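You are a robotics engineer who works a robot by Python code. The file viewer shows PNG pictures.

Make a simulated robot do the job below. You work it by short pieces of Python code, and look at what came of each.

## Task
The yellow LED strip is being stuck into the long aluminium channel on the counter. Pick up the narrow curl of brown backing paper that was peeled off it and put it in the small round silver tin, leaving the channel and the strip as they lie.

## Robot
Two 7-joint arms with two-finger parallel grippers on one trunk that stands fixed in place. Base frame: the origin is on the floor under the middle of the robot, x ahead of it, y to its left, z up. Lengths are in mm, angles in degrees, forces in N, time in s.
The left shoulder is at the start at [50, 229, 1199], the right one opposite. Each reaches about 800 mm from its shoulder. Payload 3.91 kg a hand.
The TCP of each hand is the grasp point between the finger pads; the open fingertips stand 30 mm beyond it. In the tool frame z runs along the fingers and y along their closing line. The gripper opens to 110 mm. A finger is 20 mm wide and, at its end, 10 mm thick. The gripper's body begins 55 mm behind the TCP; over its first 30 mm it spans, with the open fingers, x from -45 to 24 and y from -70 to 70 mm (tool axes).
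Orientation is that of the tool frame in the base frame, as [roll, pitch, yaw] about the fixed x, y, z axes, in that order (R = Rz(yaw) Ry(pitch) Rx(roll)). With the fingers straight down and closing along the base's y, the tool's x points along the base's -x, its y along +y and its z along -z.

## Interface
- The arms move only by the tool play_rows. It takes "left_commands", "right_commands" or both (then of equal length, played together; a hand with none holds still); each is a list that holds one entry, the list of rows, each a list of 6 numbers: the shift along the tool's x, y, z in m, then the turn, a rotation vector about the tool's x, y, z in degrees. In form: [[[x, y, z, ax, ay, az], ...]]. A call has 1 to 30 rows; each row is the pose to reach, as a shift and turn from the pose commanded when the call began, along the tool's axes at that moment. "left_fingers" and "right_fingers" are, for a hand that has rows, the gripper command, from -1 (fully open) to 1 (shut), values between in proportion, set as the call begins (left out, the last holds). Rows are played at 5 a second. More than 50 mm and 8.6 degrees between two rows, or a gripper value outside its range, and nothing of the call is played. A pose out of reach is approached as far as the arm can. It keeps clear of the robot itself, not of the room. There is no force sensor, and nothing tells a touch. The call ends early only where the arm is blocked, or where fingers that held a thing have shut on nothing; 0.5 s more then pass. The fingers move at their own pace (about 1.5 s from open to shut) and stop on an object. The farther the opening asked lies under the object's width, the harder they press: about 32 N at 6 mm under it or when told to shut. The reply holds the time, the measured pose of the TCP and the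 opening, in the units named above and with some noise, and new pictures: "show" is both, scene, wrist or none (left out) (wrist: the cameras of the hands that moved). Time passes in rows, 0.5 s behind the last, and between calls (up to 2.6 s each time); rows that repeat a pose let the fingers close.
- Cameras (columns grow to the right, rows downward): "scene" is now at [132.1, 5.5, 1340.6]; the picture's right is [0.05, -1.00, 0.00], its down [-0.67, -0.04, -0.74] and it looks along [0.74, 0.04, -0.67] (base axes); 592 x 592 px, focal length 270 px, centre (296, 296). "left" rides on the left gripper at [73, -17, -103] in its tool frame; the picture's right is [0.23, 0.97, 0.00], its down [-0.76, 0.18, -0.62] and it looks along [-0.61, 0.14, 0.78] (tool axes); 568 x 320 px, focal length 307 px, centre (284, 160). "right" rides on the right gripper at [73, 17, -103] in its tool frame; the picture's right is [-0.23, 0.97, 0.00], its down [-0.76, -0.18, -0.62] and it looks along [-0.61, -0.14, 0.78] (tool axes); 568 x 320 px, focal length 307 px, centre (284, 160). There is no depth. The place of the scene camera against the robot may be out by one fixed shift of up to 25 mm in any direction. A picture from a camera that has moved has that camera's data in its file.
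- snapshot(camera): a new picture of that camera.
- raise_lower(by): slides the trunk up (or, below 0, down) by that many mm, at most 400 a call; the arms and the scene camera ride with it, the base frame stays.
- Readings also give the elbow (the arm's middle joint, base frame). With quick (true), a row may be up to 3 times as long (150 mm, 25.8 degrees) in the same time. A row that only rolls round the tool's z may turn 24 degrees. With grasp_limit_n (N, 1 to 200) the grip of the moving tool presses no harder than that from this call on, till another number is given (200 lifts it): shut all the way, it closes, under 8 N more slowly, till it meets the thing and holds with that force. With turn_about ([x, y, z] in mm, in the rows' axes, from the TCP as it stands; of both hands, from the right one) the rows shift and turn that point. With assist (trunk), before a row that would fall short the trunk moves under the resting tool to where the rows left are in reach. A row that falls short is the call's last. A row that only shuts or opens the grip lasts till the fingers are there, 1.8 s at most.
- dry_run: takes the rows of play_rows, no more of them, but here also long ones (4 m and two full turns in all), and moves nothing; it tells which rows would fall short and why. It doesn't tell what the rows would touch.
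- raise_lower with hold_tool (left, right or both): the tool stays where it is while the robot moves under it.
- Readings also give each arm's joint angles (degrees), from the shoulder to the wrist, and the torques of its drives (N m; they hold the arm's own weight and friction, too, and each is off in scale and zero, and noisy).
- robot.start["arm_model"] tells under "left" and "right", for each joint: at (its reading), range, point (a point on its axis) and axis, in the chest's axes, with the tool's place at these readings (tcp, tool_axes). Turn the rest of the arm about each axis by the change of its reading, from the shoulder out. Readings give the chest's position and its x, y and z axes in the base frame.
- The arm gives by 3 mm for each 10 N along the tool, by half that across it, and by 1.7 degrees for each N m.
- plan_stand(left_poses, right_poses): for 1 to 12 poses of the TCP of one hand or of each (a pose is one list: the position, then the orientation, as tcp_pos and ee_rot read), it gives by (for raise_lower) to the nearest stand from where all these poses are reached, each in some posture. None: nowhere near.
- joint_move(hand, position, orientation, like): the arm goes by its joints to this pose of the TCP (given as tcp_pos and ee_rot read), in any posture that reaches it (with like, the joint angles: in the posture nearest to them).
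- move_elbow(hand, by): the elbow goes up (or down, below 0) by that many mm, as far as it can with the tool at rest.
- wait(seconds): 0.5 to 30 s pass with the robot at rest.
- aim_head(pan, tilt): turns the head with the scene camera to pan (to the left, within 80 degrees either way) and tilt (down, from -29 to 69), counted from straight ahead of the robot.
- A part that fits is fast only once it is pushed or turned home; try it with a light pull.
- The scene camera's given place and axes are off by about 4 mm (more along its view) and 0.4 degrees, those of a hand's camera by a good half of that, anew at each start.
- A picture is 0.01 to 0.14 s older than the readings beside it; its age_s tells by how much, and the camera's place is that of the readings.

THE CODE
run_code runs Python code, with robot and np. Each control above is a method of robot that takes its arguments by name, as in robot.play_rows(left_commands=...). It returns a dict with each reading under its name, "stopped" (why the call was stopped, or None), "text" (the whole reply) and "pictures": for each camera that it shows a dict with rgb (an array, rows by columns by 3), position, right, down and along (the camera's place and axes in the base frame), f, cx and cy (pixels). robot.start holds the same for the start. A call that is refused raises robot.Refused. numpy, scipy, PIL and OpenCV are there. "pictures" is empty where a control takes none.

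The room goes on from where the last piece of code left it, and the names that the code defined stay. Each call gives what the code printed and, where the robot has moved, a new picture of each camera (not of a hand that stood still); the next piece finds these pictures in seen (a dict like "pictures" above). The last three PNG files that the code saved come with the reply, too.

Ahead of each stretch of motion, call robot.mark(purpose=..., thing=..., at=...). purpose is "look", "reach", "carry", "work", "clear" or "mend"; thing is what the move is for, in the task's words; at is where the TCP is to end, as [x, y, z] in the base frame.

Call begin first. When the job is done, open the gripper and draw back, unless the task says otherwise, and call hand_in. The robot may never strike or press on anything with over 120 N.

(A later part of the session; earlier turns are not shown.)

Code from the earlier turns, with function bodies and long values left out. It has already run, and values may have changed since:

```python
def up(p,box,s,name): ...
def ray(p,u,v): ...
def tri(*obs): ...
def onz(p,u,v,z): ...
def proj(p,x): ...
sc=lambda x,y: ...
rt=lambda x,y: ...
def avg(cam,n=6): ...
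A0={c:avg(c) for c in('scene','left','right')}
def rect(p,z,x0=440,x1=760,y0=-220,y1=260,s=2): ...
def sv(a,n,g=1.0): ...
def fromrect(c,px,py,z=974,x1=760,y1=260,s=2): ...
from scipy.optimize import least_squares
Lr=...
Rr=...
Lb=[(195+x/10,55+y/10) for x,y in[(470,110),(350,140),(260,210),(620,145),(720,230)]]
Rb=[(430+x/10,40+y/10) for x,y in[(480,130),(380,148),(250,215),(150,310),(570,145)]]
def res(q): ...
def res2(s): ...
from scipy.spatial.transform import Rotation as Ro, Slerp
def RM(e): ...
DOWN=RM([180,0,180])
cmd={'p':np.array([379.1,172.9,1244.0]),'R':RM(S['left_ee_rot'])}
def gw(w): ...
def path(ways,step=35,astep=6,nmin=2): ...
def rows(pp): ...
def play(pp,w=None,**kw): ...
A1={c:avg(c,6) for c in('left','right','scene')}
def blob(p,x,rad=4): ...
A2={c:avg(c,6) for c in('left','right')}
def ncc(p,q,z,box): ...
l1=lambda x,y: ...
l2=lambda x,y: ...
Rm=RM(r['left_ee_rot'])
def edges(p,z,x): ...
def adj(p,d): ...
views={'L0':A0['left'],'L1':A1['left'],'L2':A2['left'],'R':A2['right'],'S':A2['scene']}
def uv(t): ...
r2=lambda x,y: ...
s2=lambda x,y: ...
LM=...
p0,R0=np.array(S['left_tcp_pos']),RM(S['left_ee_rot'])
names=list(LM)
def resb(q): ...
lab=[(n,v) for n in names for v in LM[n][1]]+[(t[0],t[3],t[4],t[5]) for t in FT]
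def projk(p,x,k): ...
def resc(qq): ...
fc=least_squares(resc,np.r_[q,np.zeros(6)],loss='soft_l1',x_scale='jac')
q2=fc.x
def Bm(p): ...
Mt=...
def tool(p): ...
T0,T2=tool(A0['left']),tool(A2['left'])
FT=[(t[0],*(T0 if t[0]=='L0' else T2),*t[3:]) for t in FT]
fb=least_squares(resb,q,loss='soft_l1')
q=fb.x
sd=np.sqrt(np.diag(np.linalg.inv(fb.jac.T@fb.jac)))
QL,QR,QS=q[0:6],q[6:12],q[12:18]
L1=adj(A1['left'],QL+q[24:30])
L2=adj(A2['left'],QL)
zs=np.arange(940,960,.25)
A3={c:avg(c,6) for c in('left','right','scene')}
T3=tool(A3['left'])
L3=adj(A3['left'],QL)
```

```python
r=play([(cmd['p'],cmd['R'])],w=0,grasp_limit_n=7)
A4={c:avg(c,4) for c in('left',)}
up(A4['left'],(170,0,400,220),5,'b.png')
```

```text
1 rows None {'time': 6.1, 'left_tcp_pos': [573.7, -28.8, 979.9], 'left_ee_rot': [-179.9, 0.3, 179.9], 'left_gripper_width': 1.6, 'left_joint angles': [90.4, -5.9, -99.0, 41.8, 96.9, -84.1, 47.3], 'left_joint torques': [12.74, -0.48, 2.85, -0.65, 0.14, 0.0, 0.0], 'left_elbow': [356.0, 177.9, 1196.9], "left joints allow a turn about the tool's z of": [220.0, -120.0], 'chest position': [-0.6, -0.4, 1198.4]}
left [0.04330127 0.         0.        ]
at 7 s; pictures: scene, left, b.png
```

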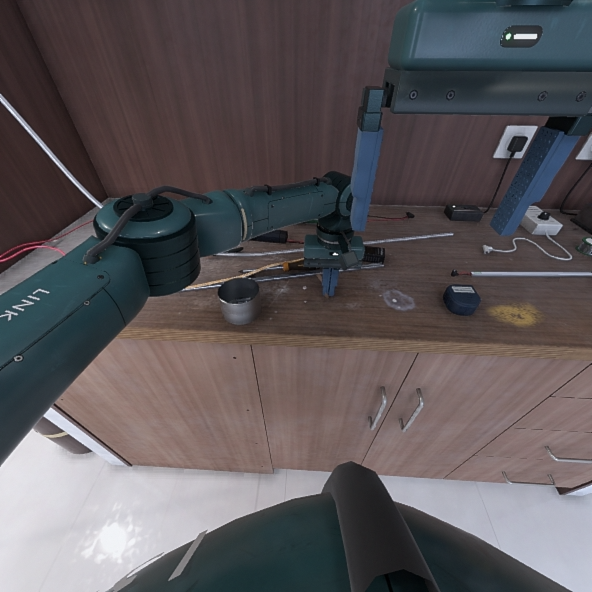

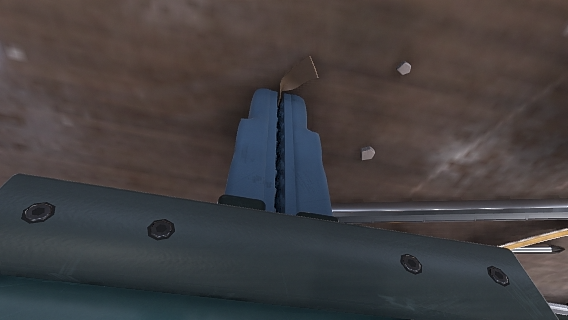

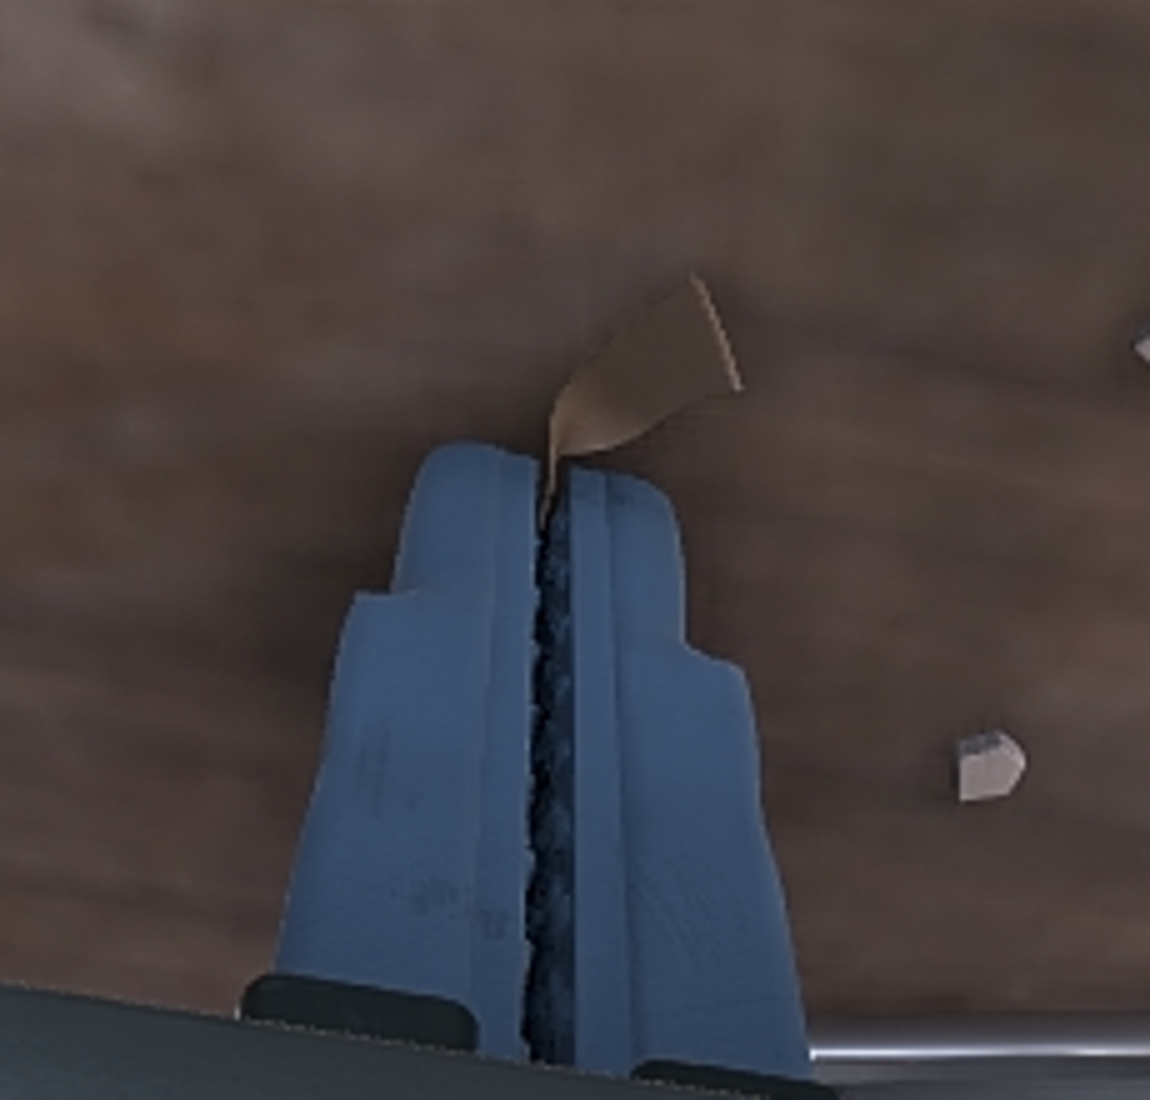

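```python
A4={c:avg(c,5) for c in('left','right','scene')}
up(A4['right'],(300,90,420,200),9,'a.png')
up(A4['scene'],(295,245,365,315),14,'b.png')
up(A4['left'],(220,20,360,220),5,'c.png')
```

```text
left [0. 0. 0.]
right [0. 0. 0.]
scene [0. 0. 0.]
at 7 s; pictures: a.png, b.png, c.png
```

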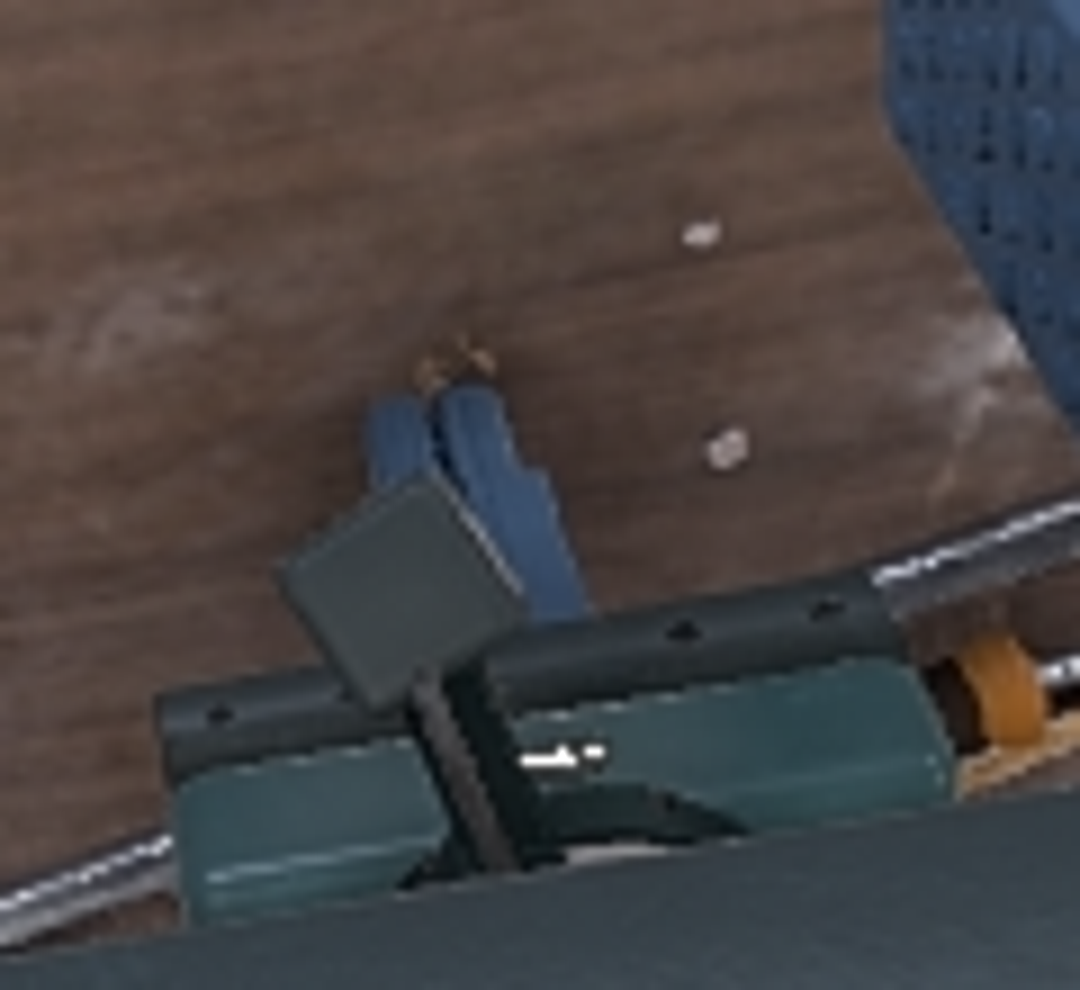

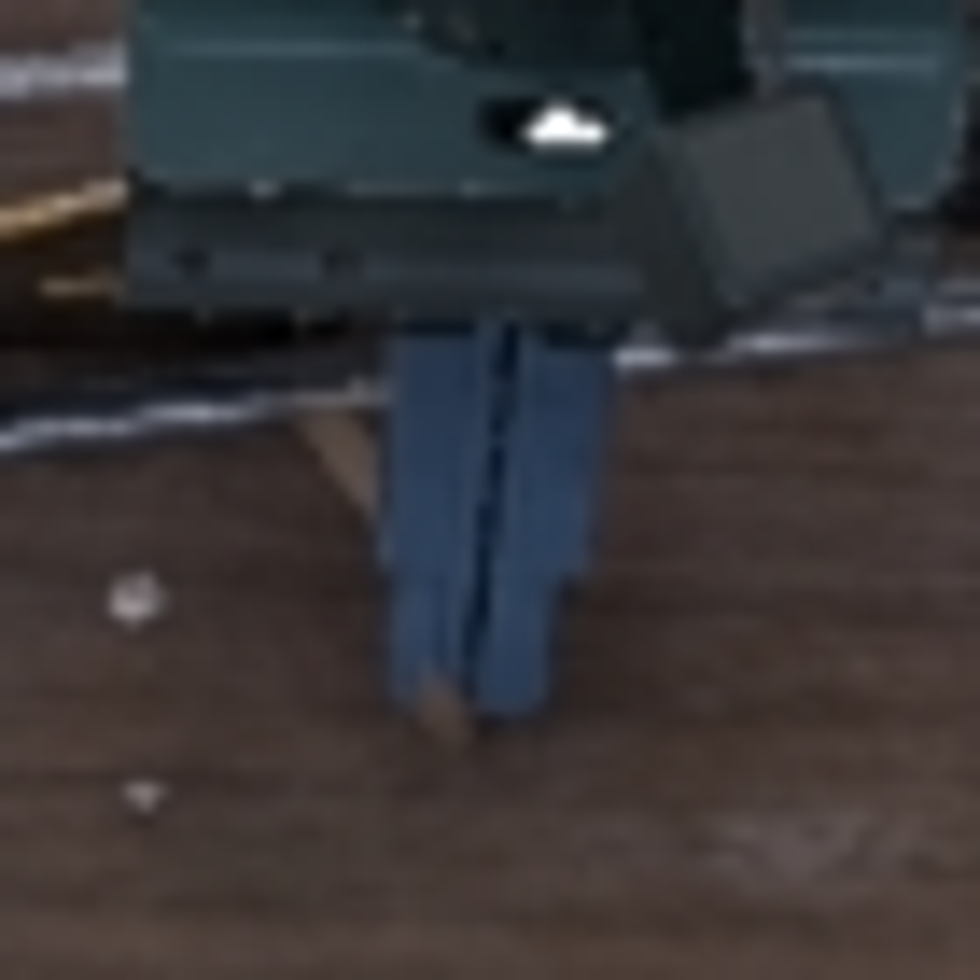

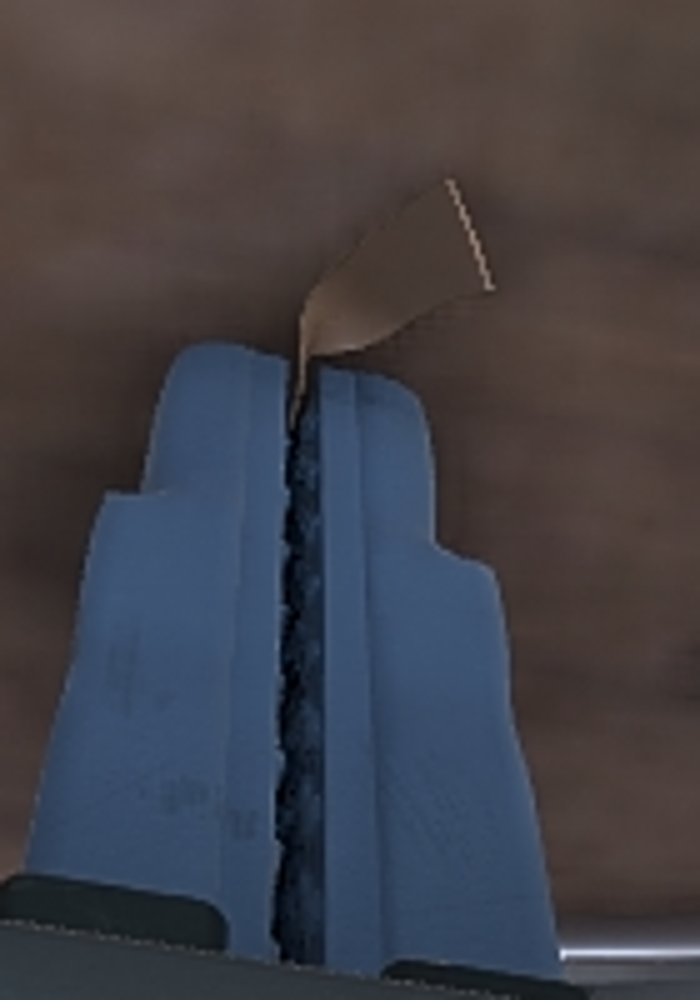

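```python
L4,R4,S4=adj(A4['left'],QL),adj(A4['right'],QR),adj(A4['scene'],QS)
print('near end',tri((L4,314,67),(S4,*s2(425,690)),(R4,*r2(478,355))))
for z in(950,960,970,980):print('far',onz(S4,*s2(330,410),z))
CC={'left':adj(A0['left'],QL+q[18:24]),'right':adj(A0['right'],QR)}
def res(qq):
    cx,cy,zr,r_,rb=qq;o=[]
    for c,L,z,rr in(('left',Lr,zr,r_),('right',Rr,zr,r_),('left',Lb,949,rb),('right',Rb,949,rb)):
        for u,v in L:
            oo,d=ray(CC[c],u,v);x=oo+d*(z-oo[2])/d[2];o.append(np.hypot(x[0]-cx,x[1]-cy)-rr)
    return o
f=least_squares(res,[510,145,1000,40,40]);print(f.x.round(1),np.abs(f.fun).max())
TIN=f.x
up(A1['left'],(325,20,470,165),7,'a.png')
kw=dict(x0=460,x1=570,y0=95,y1=205,s=5)
sv(np.hstack([rect(CC['left'],957,**kw),rect(L1,957,**kw)]),'b.png',1.8)
```

```text
near end (array([541.5, -21.3, 973.2]), [0.7, 1.3, 0.6])
far [639.7  -8.  950. ]
far [626.6  -7.3 960. ]
far [613.5  -6.7 970. ]
far [600.5  -6.1 980. ]
[ 511.1  150.8 1002.7   39.5   40.3] 1.8834389345435056
at 7 s; pictures: a.png, b.png
```

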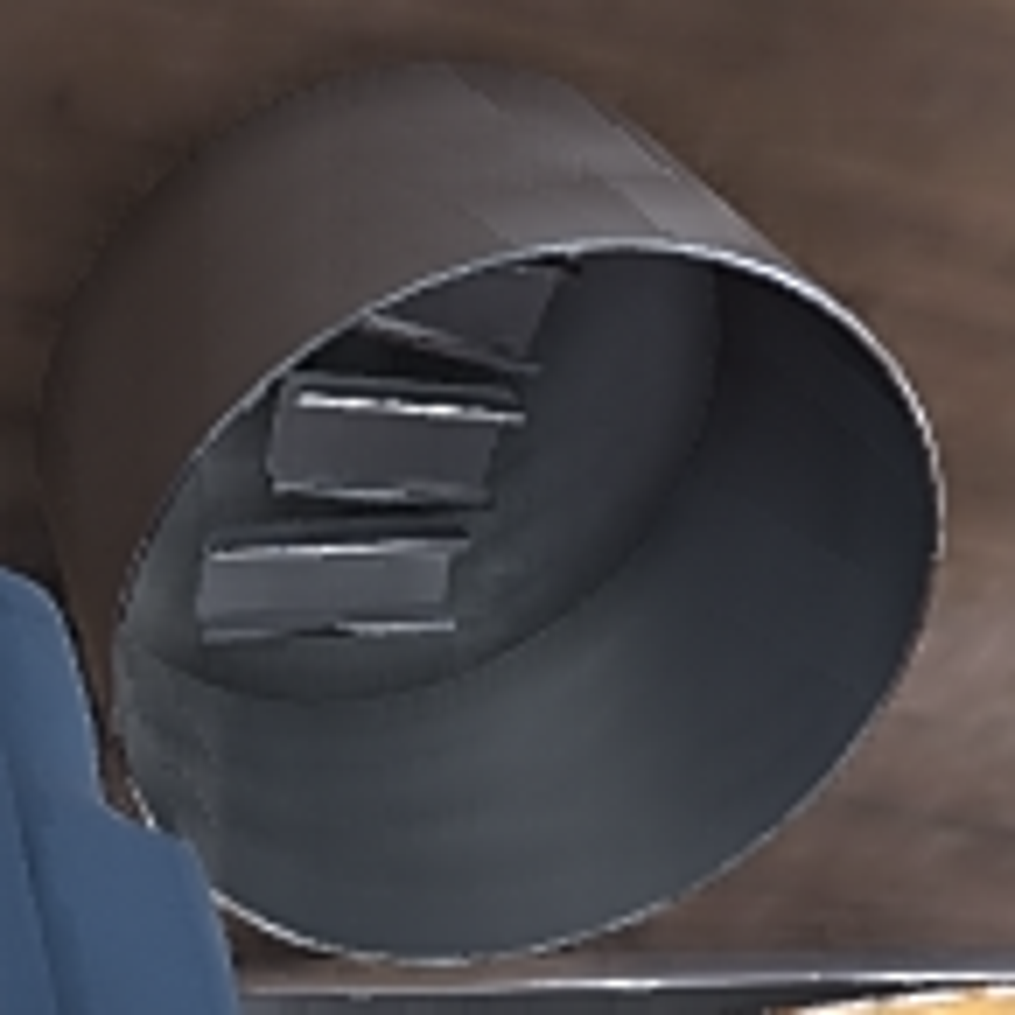

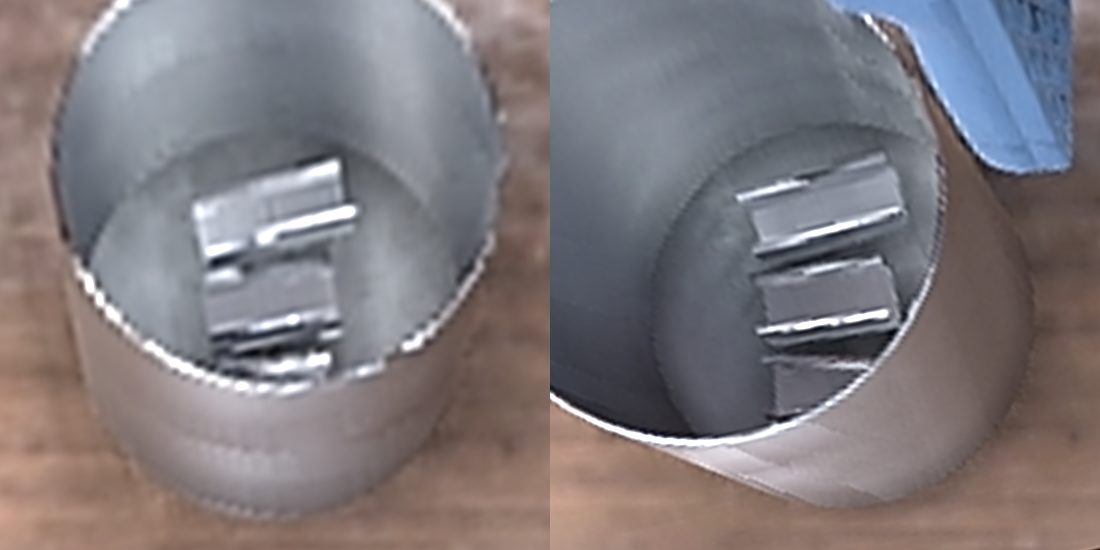

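```python
robot.mark(purpose='carry',thing='curl of brown backing paper',at=[507,138,996])
pp=path([([569,-22,1015],DOWN),([540,50,1068],DOWN),([503,137,1060],DOWN)],step=28)
print([p.round(0).tolist() for p,_ in pp])
r=play(pp)
A5={c:avg(c,5) for c in('left','right','scene')}
up(A5['right'],(430,40,568,180),7,'a.png')
up(A5['scene'],(200,240,290,330),11,'b.png')
up(A5['left'],(200,0,420,200),5,'c.png')
```

```text
[[573.0, -28.0, 990.0], [570.0, -25.0, 1007.0], [566.0, -17.0, 1026.0], [560.0, -1.0, 1043.0], [552.0, 20.0, 1057.0], [542.0, 44.0, 1067.0], [533.0, 68.0, 1070.0], [523.0, 90.0, 1069.0], [515.0, 109.0, 1066.0], [508.0, 125.0, 1063.0], [503.0, 137.0, 1060.0]]
11 rows None {'time': 9.2, 'left_tcp_pos': [500.7, 135.1, 1059.8], 'left_ee_rot': [-180.0, 0.2, 179.9], 'left_gripper_width': 1.6, 'left_joint angles': [102.6, 31.8, -98.6, 89.2, 100.6, -88.2, 56.4], 'left_joint torques': [13.87, -0.52, 6.22, -1.29, 0.04, -0.04, 0.0], 'left_elbow': [316.7, 375.3, 1256.0], "left joints allow a turn about the tool's z of": [230.0, -120.0], 'chest position': [0.1, -0.4, 1198.5]}
left [0.04       0.04       0.04898979]
right [0. 0. 0.]
scene [0. 0. 0.]
at 10 s; pictures: scene, left, a.png, b.png, c.png
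```

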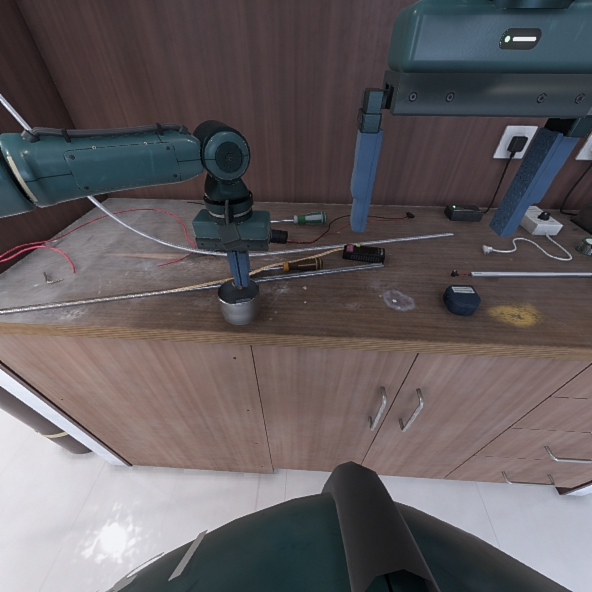

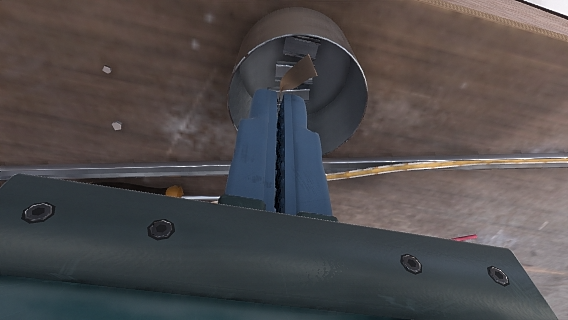

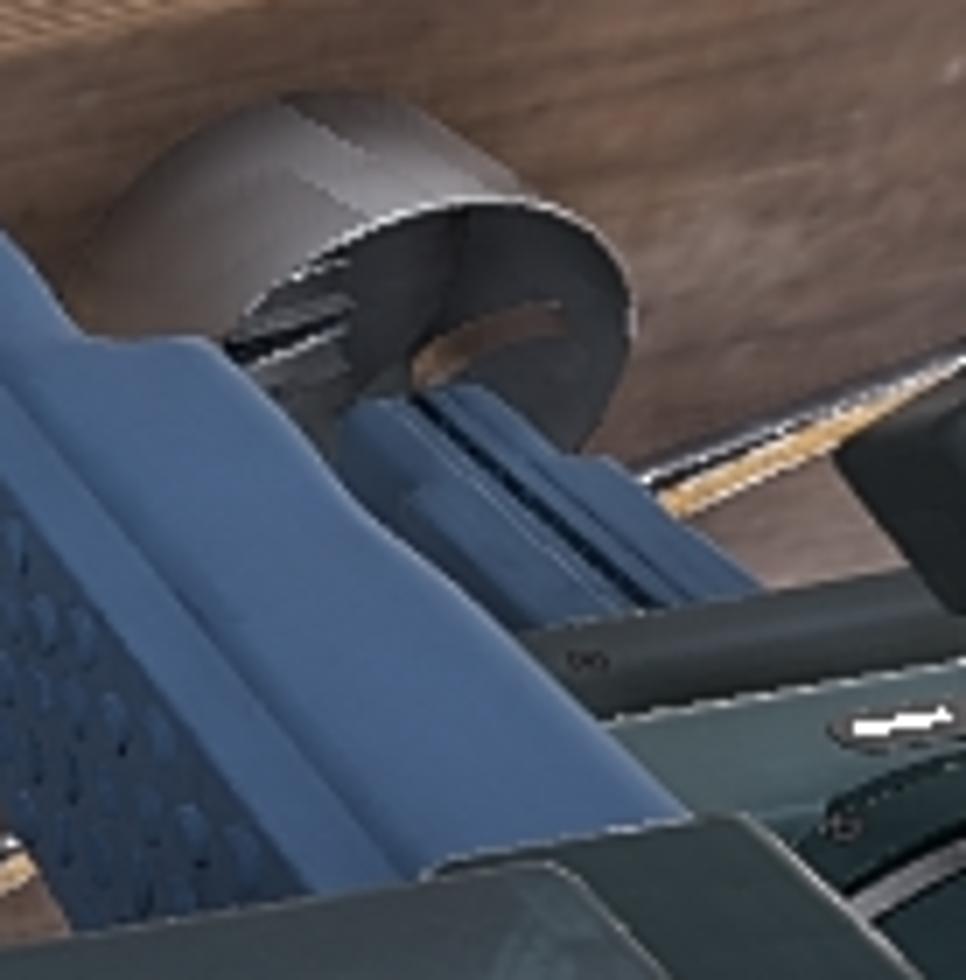

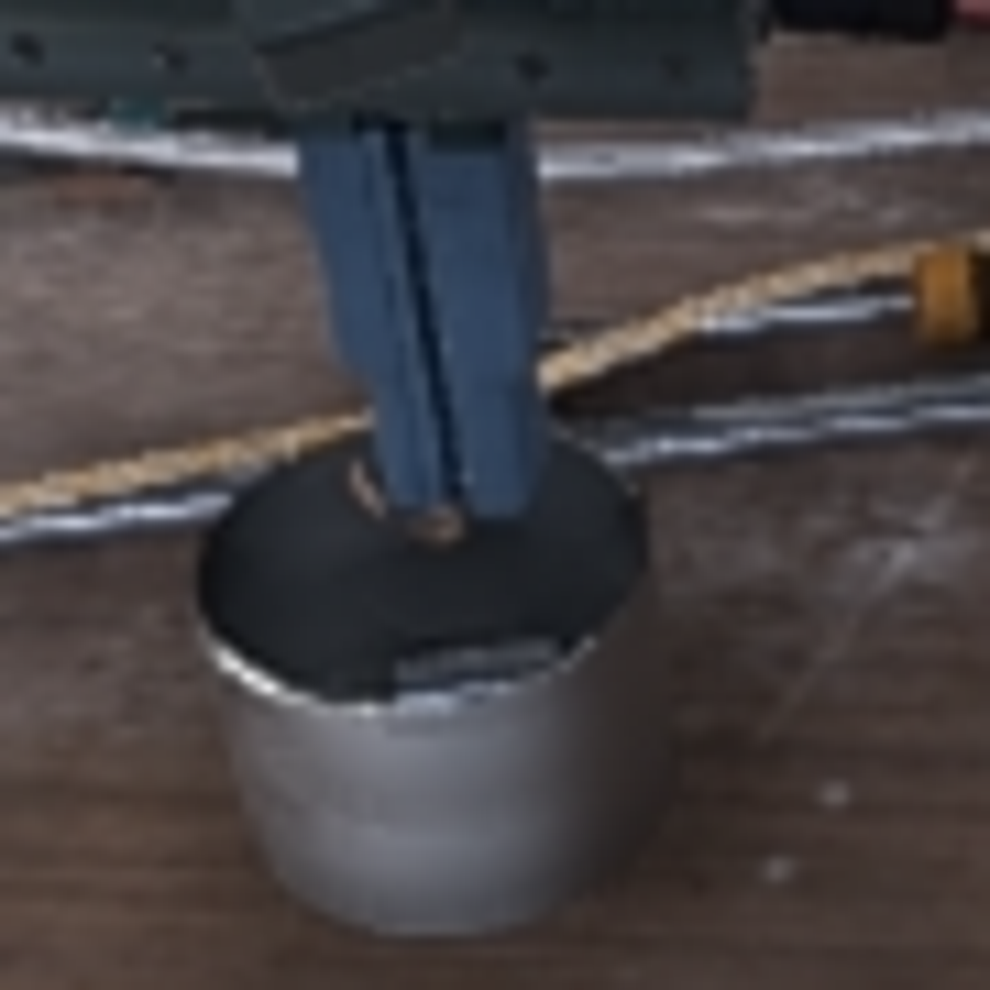

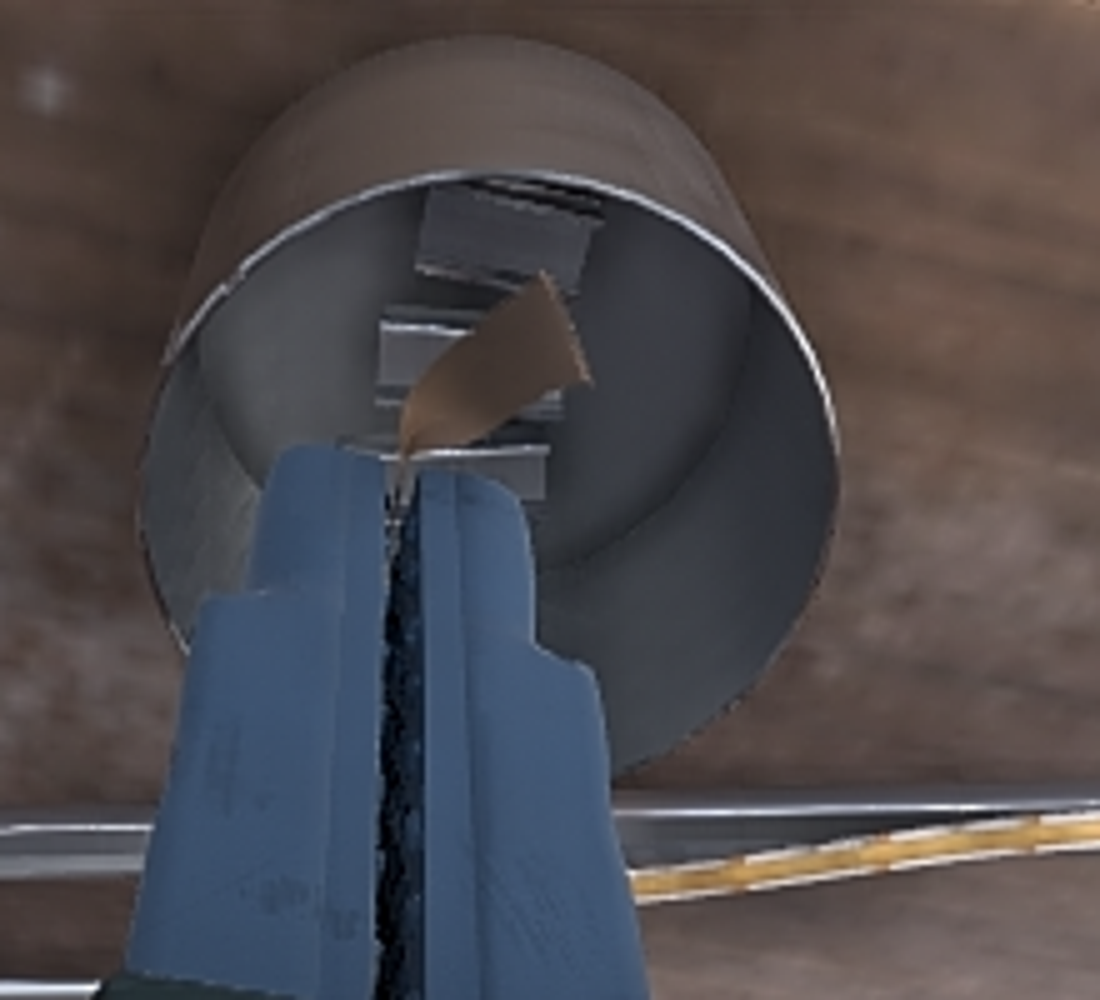

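```python
L5,R5,S5=adj(A5['left'],QL),adj(A5['right'],QR),adj(A5['scene'],QS)
T5=tool(A5['left']);tip=T5[0]+T5[1].apply([0,0,30]);print('tip',tip.round(1),T5[1].as_euler('xyz',degrees=True).round(2))
l5=lambda x,y:(L5,200+x/5,y/5);r5=lambda x,y:(R5,430+x/7,40+y/7);s5=lambda x,y:(S5,200+x/11,240+y/11)
for o in((l5(543,272),r5(560,300),s5(384,513)),(l5(592,382),r5(566,328),s5(355,465)),(l5(401,463),r5(422,394),s5(462,512))):
    x,e=tri(*o);print(x,e,(x-tip).round(1))
rim5=[(165,365),(240,272),(330,212),(430,178),(520,173),(620,193),(720,247),(790,320),(835,430),(828,560),(770,670),(690,740),(620,775),(140,510),(185,645)]
rim1=[(130,600),(220,425),(370,308),(520,253),(640,243),(780,275),(880,355),(938,500),(905,680),(780,840),(620,935),(450,965),(280,935),(150,822),(113,720)]
def res(qq):
    o=[]
    for c,L in((CC['left'],Lr),(CC['right'],Rr),(L5,[l5(*a)[1:] for a in rim5]),(L1,[(325+x/7,20+y/7) for x,y in rim1])):
        for u,v in L:
            oo,d=ray(c,u,v);x=oo+d*(qq[2]-oo[2])/d[2];o.append(np.hypot(x[0]-qq[0],x[1]-qq[1])-qq[3])
    return o
f=least_squares(res,TIN[:4]);print(f.x.round(1),np.abs(f.fun).max())
pts=np.array([onz(*l5(*a),f.x[2]) for a in rim5]);g=least_squares(lambda c:np.hypot(pts[:,0]-c[0],pts[:,1]-c[1])-c[2],[511,151,40]);print(g.x.round(1))
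for e in([47,22,14],[47,22,0],[40,22,20]):
    x=tip+e;print(e,(proj(S5,x)-[200,240])*11,(proj(R5,x)-[430,40])*7,(proj(L5,x)-[200,0])*5)
```

```text
tip [ 500.9  136.2 1029.8] [-180.      0.02 -179.98]
[ 463.4  139.4 1053. ] [0.5, 0.4, 0.6] [-37.5   3.2  23.2]
[ 470.1  144.1 1054. ] [1.4, 3.3, 2.5] [-30.8   7.9  24.2]
[ 491.   135.7 1029.9] [0.2, 0.6, 0.4] [-9.9 -0.5  0.1]
[ 510.   150.3 1004.1   39.5] 1.6925507371534252
[509.7 150.1  39.5]
[47, 22, 14] [391.59758595 241.09655558] [540.48260772 684.79652504] [ 484.96565803 1024.4617927 ]
[47, 22, 0] [403.19488328 305.58249281] [497.8084236  642.33765121] [480.59374878 935.90188914]
[40, 22, 20] [377.42395039 235.78076025] [568.18358809 672.10320772] [ 504.14324007 1021.9963655 ]
at 10 s; pictures: none, as the robot has not moved
```

```python
print('offcut top',tri((L1,325+523/7,20+417/7),l5(566,335)),tri((L1,325+297/7,20+399/7),l5(383,324)),tri((L1,325+468/7,20+540/7),l5(548,450)))
def W(t,th):
    R=Ro.from_euler('y',th,degrees=True)*DOWN;return (np.array(t,float)-R.apply([0,0,30])+[.7,.3,0],R)
pp=path([W([489,139,1014],18),W([491,142,1001],21),W([503,145,987],15),W([509.5,146,974],8),W([510,146,965],0)],step=11,astep=5)
c=np.array([509.8,150.2])
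for p,R in pp:
    t=p-[.7,.3,0]+R.apply([0,0,30]);Q=R*DOWN.inv()
    far=t+Q.apply([47,23,14]);near=t+Q.apply([-37.5,3,23])
    F=np.array([t+Q.apply([sx*10.5,sy*(12 if h<17 else 16.5),h]) for sx in(-1,1) for sy in(-1,1) for h in range(0,80,2)]);F=F[F[:,2]<1007]
    print(t.round(0),round(np.degrees(Q.magnitude())),'far',np.hypot(*(far[:2]-c)).round(0),far[2].round(0),'near',np.hypot(*(near[:2]-c)).round(0),near[2].round(0),'fing',np.hypot(*(F[:,:2]-c).T).max().round(1) if len(F) else None)
print(robot.dry_run(left_commands=[rows(pp)])['text'])
```

```text
offcut top (array([500.9, 159.9, 963.8]), [0.5, 0.5]) (array([506.5, 136.4, 959.2]), [0.3, 0.3]) (array([518.6, 163. , 959.4]), [0.1, 0.1])
[ 500.  137. 1029.] 2 far 39.0 1041.0 near 47.0 1053.0 fing None
[ 497.  137. 1027.] 6 far 37.0 1036.0 near 49.0 1054.0 fing None
[ 494.  137. 1024.] 10 far 34.0 1030.0 near 50.0 1053.0 fing None
[ 491.  138. 1020.] 14 far 32.0 1022.0 near 51.0 1051.0 fing None
[ 489.  139. 1013.] 18 far 31.0 1012.0 near 50.0 1047.0 fing None
[ 490.  141. 1003.] 21 far 33.0 1000.0 near 47.0 1038.0 fing 36.0
[497. 144. 994.] 18 far 40.0 992.0 near 41.0 1027.0 fing 29.2
[505. 145. 985.] 14 far 47.0 987.0 near 36.0 1016.0 fing 24.1
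[509. 146. 977.] 10 far 51.0 983.0 near 34.0 1005.0 fing 25.4
[510. 146. 971.] 6 far 52.0 980.0 near 35.0 997.0 fing 25.1
[510. 146. 967.] 2 far 52.0 979.0 near 36.0 992.0 fing 24.2
[510. 146. 965.] 0 far 51.0 979.0 near 37.0 988.0 fing 23.3
every row is in reach
at 10 s; pictures: scene
```

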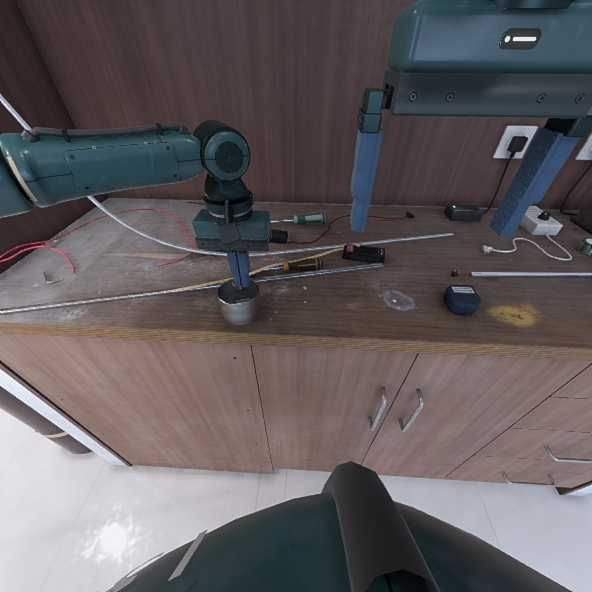

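```python
robot.mark(purpose='carry',thing='curl of brown backing paper',at=[509,146,996])
pp=path([W([490,140,1014],18),W([492,142,1001],21),W([503,145,987],15),W([508.5,146,975],8),W([509,146,966],0)],step=10,astep=5)
r=play(pp)
A6={c:avg(c,5) for c in('left','right','scene')}
up(A6['right'],(430,40,568,180),7,'a.png')
up(A6['scene'],(200,240,290,330),11,'b.png')
up(A6['left'],(170,0,450,240),4,'c.png')
```

```text
12 rows None {'time': 12.3, 'left_tcp_pos': [508.1, 145.1, 995.8], 'left_ee_rot': [-180.0, 0.2, 179.8], 'left_gripper_width': 1.6, 'left_joint angles': [96.8, 32.1, -102.0, 88.2, 95.9, -81.8, 55.0], 'left_joint torques': [13.58, 0.23, 5.99, -0.66, -0.06, 0.09, 0.05], 'left_elbow': [322.6, 378.6, 1224.3], "left joints allow a turn about the tool's z of": [220.0, -120.0], 'chest position': [-0.7, -1.1, 1198.8]}
left [0. 0. 0.]
right [0. 0. 0.]
scene [0. 0. 0.]
at 12 s; pictures: scene, left, a.png, b.png, c.png
```

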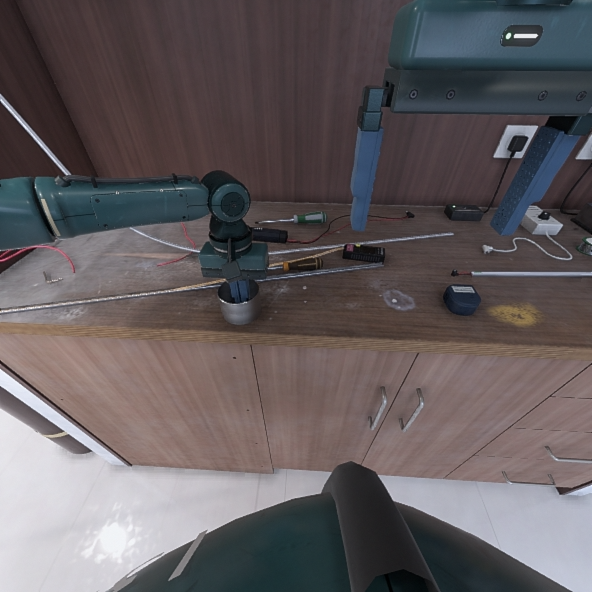

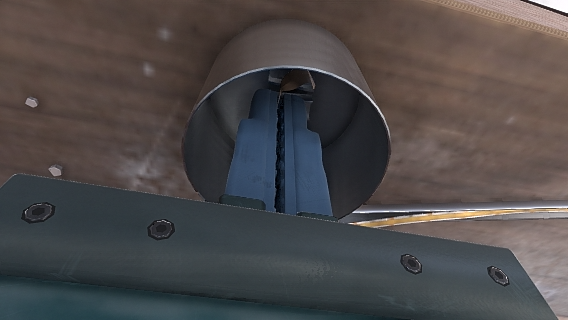

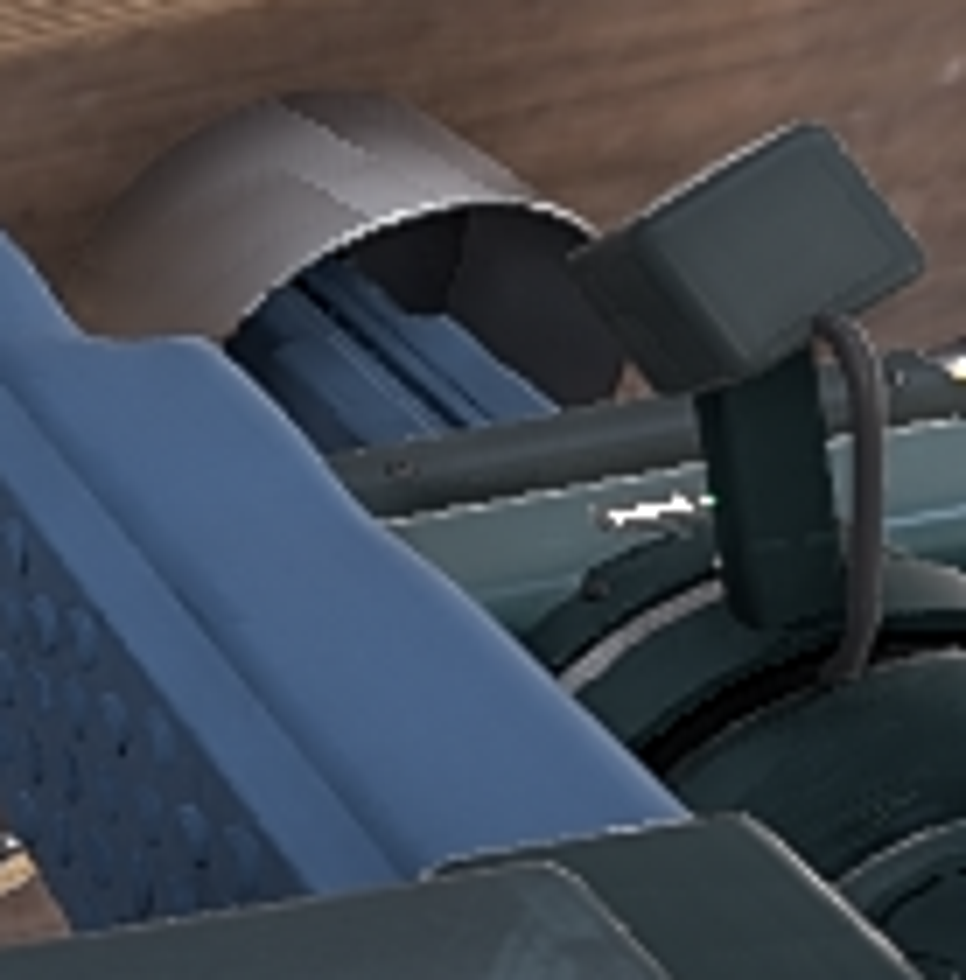

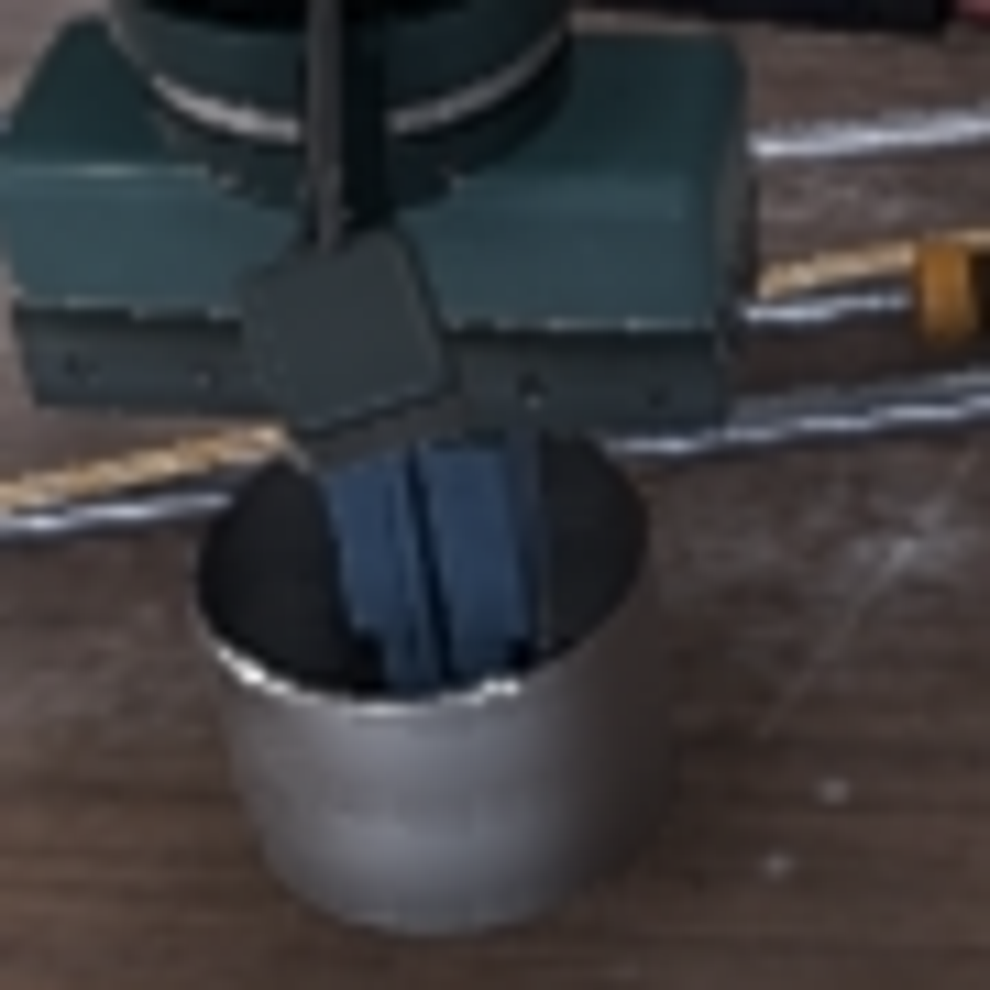

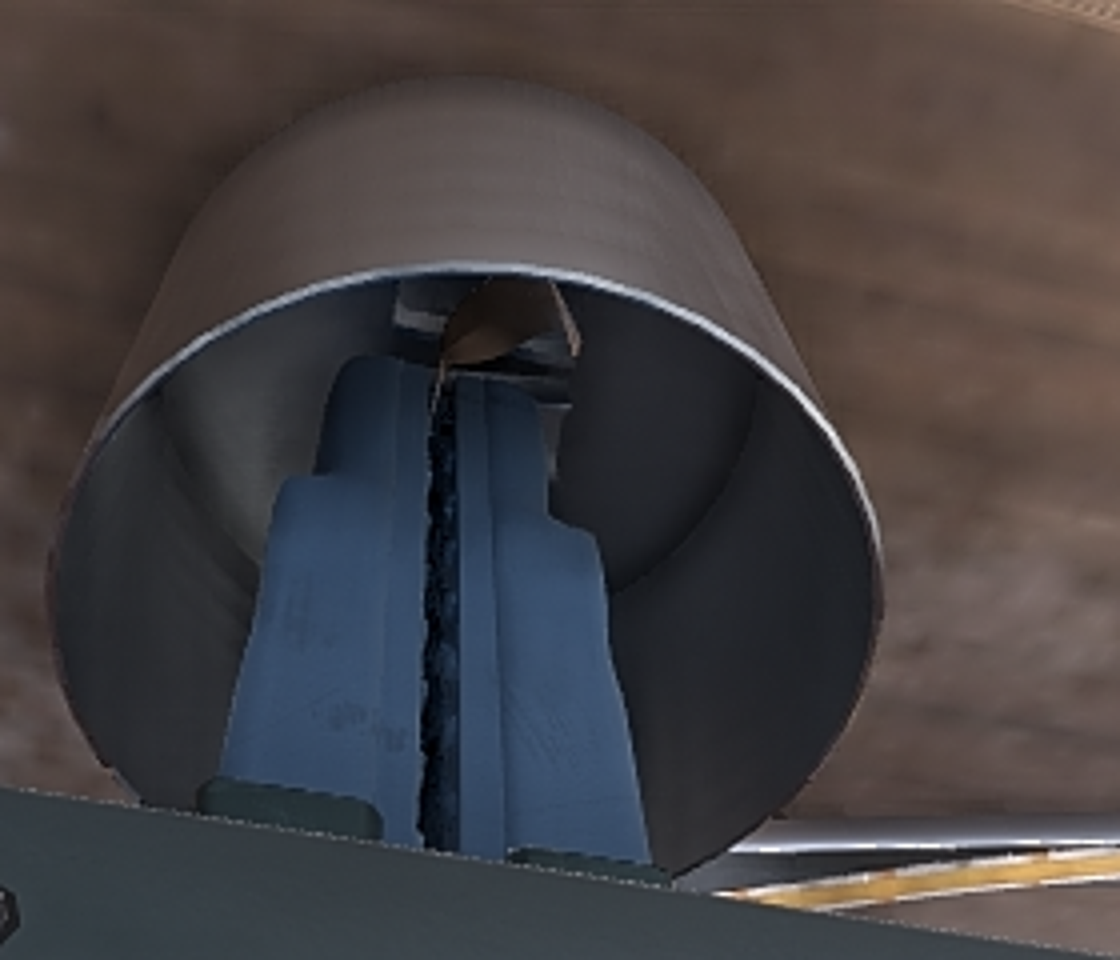

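```python
robot.mark(purpose='clear',thing='curl of brown backing paper',at=[490,150,1130])
r=play([(cmd['p'],cmd['R'])],w=22)
A7={c:avg(c,6) for c in('left','right','scene')}
def upg(p,box,s,name,g=.6):
    up(dict(rgb=255*(np.asarray(p['rgb'])/255)**g),box,s,name)
upg(A7['right'],(430,40,568,180),7,'a.png')
upg(A7['scene'],(200,240,290,330),11,'b.png')
upg(A7['left'],(170,0,450,240),4,'c.png')
```

```text
1 rows None {'time': 12.8, 'left_tcp_pos': [508.1, 145.2, 995.8], 'left_ee_rot': [-180.0, 0.3, 179.8], 'left_gripper_width': 21.7, 'left_joint angles': [96.8, 32.1, -102.0, 88.2, 95.9, -81.8, 55.0], 'left_joint torques': [13.98, 0.07, 6.0, -0.84, 0.01, 0.02, -0.08], 'left_elbow': [323.1, 378.0, 1226.0], "left joints allow a turn about the tool's z of": [220.0, -120.0], 'chest position': [-0.6, -1.0, 1198.8]}
left [0. 0. 0.]
right [0. 0. 0.]
scene [0. 0. 0.]
at 13 s; pictures: scene, left, a.png, b.png, c.png
```

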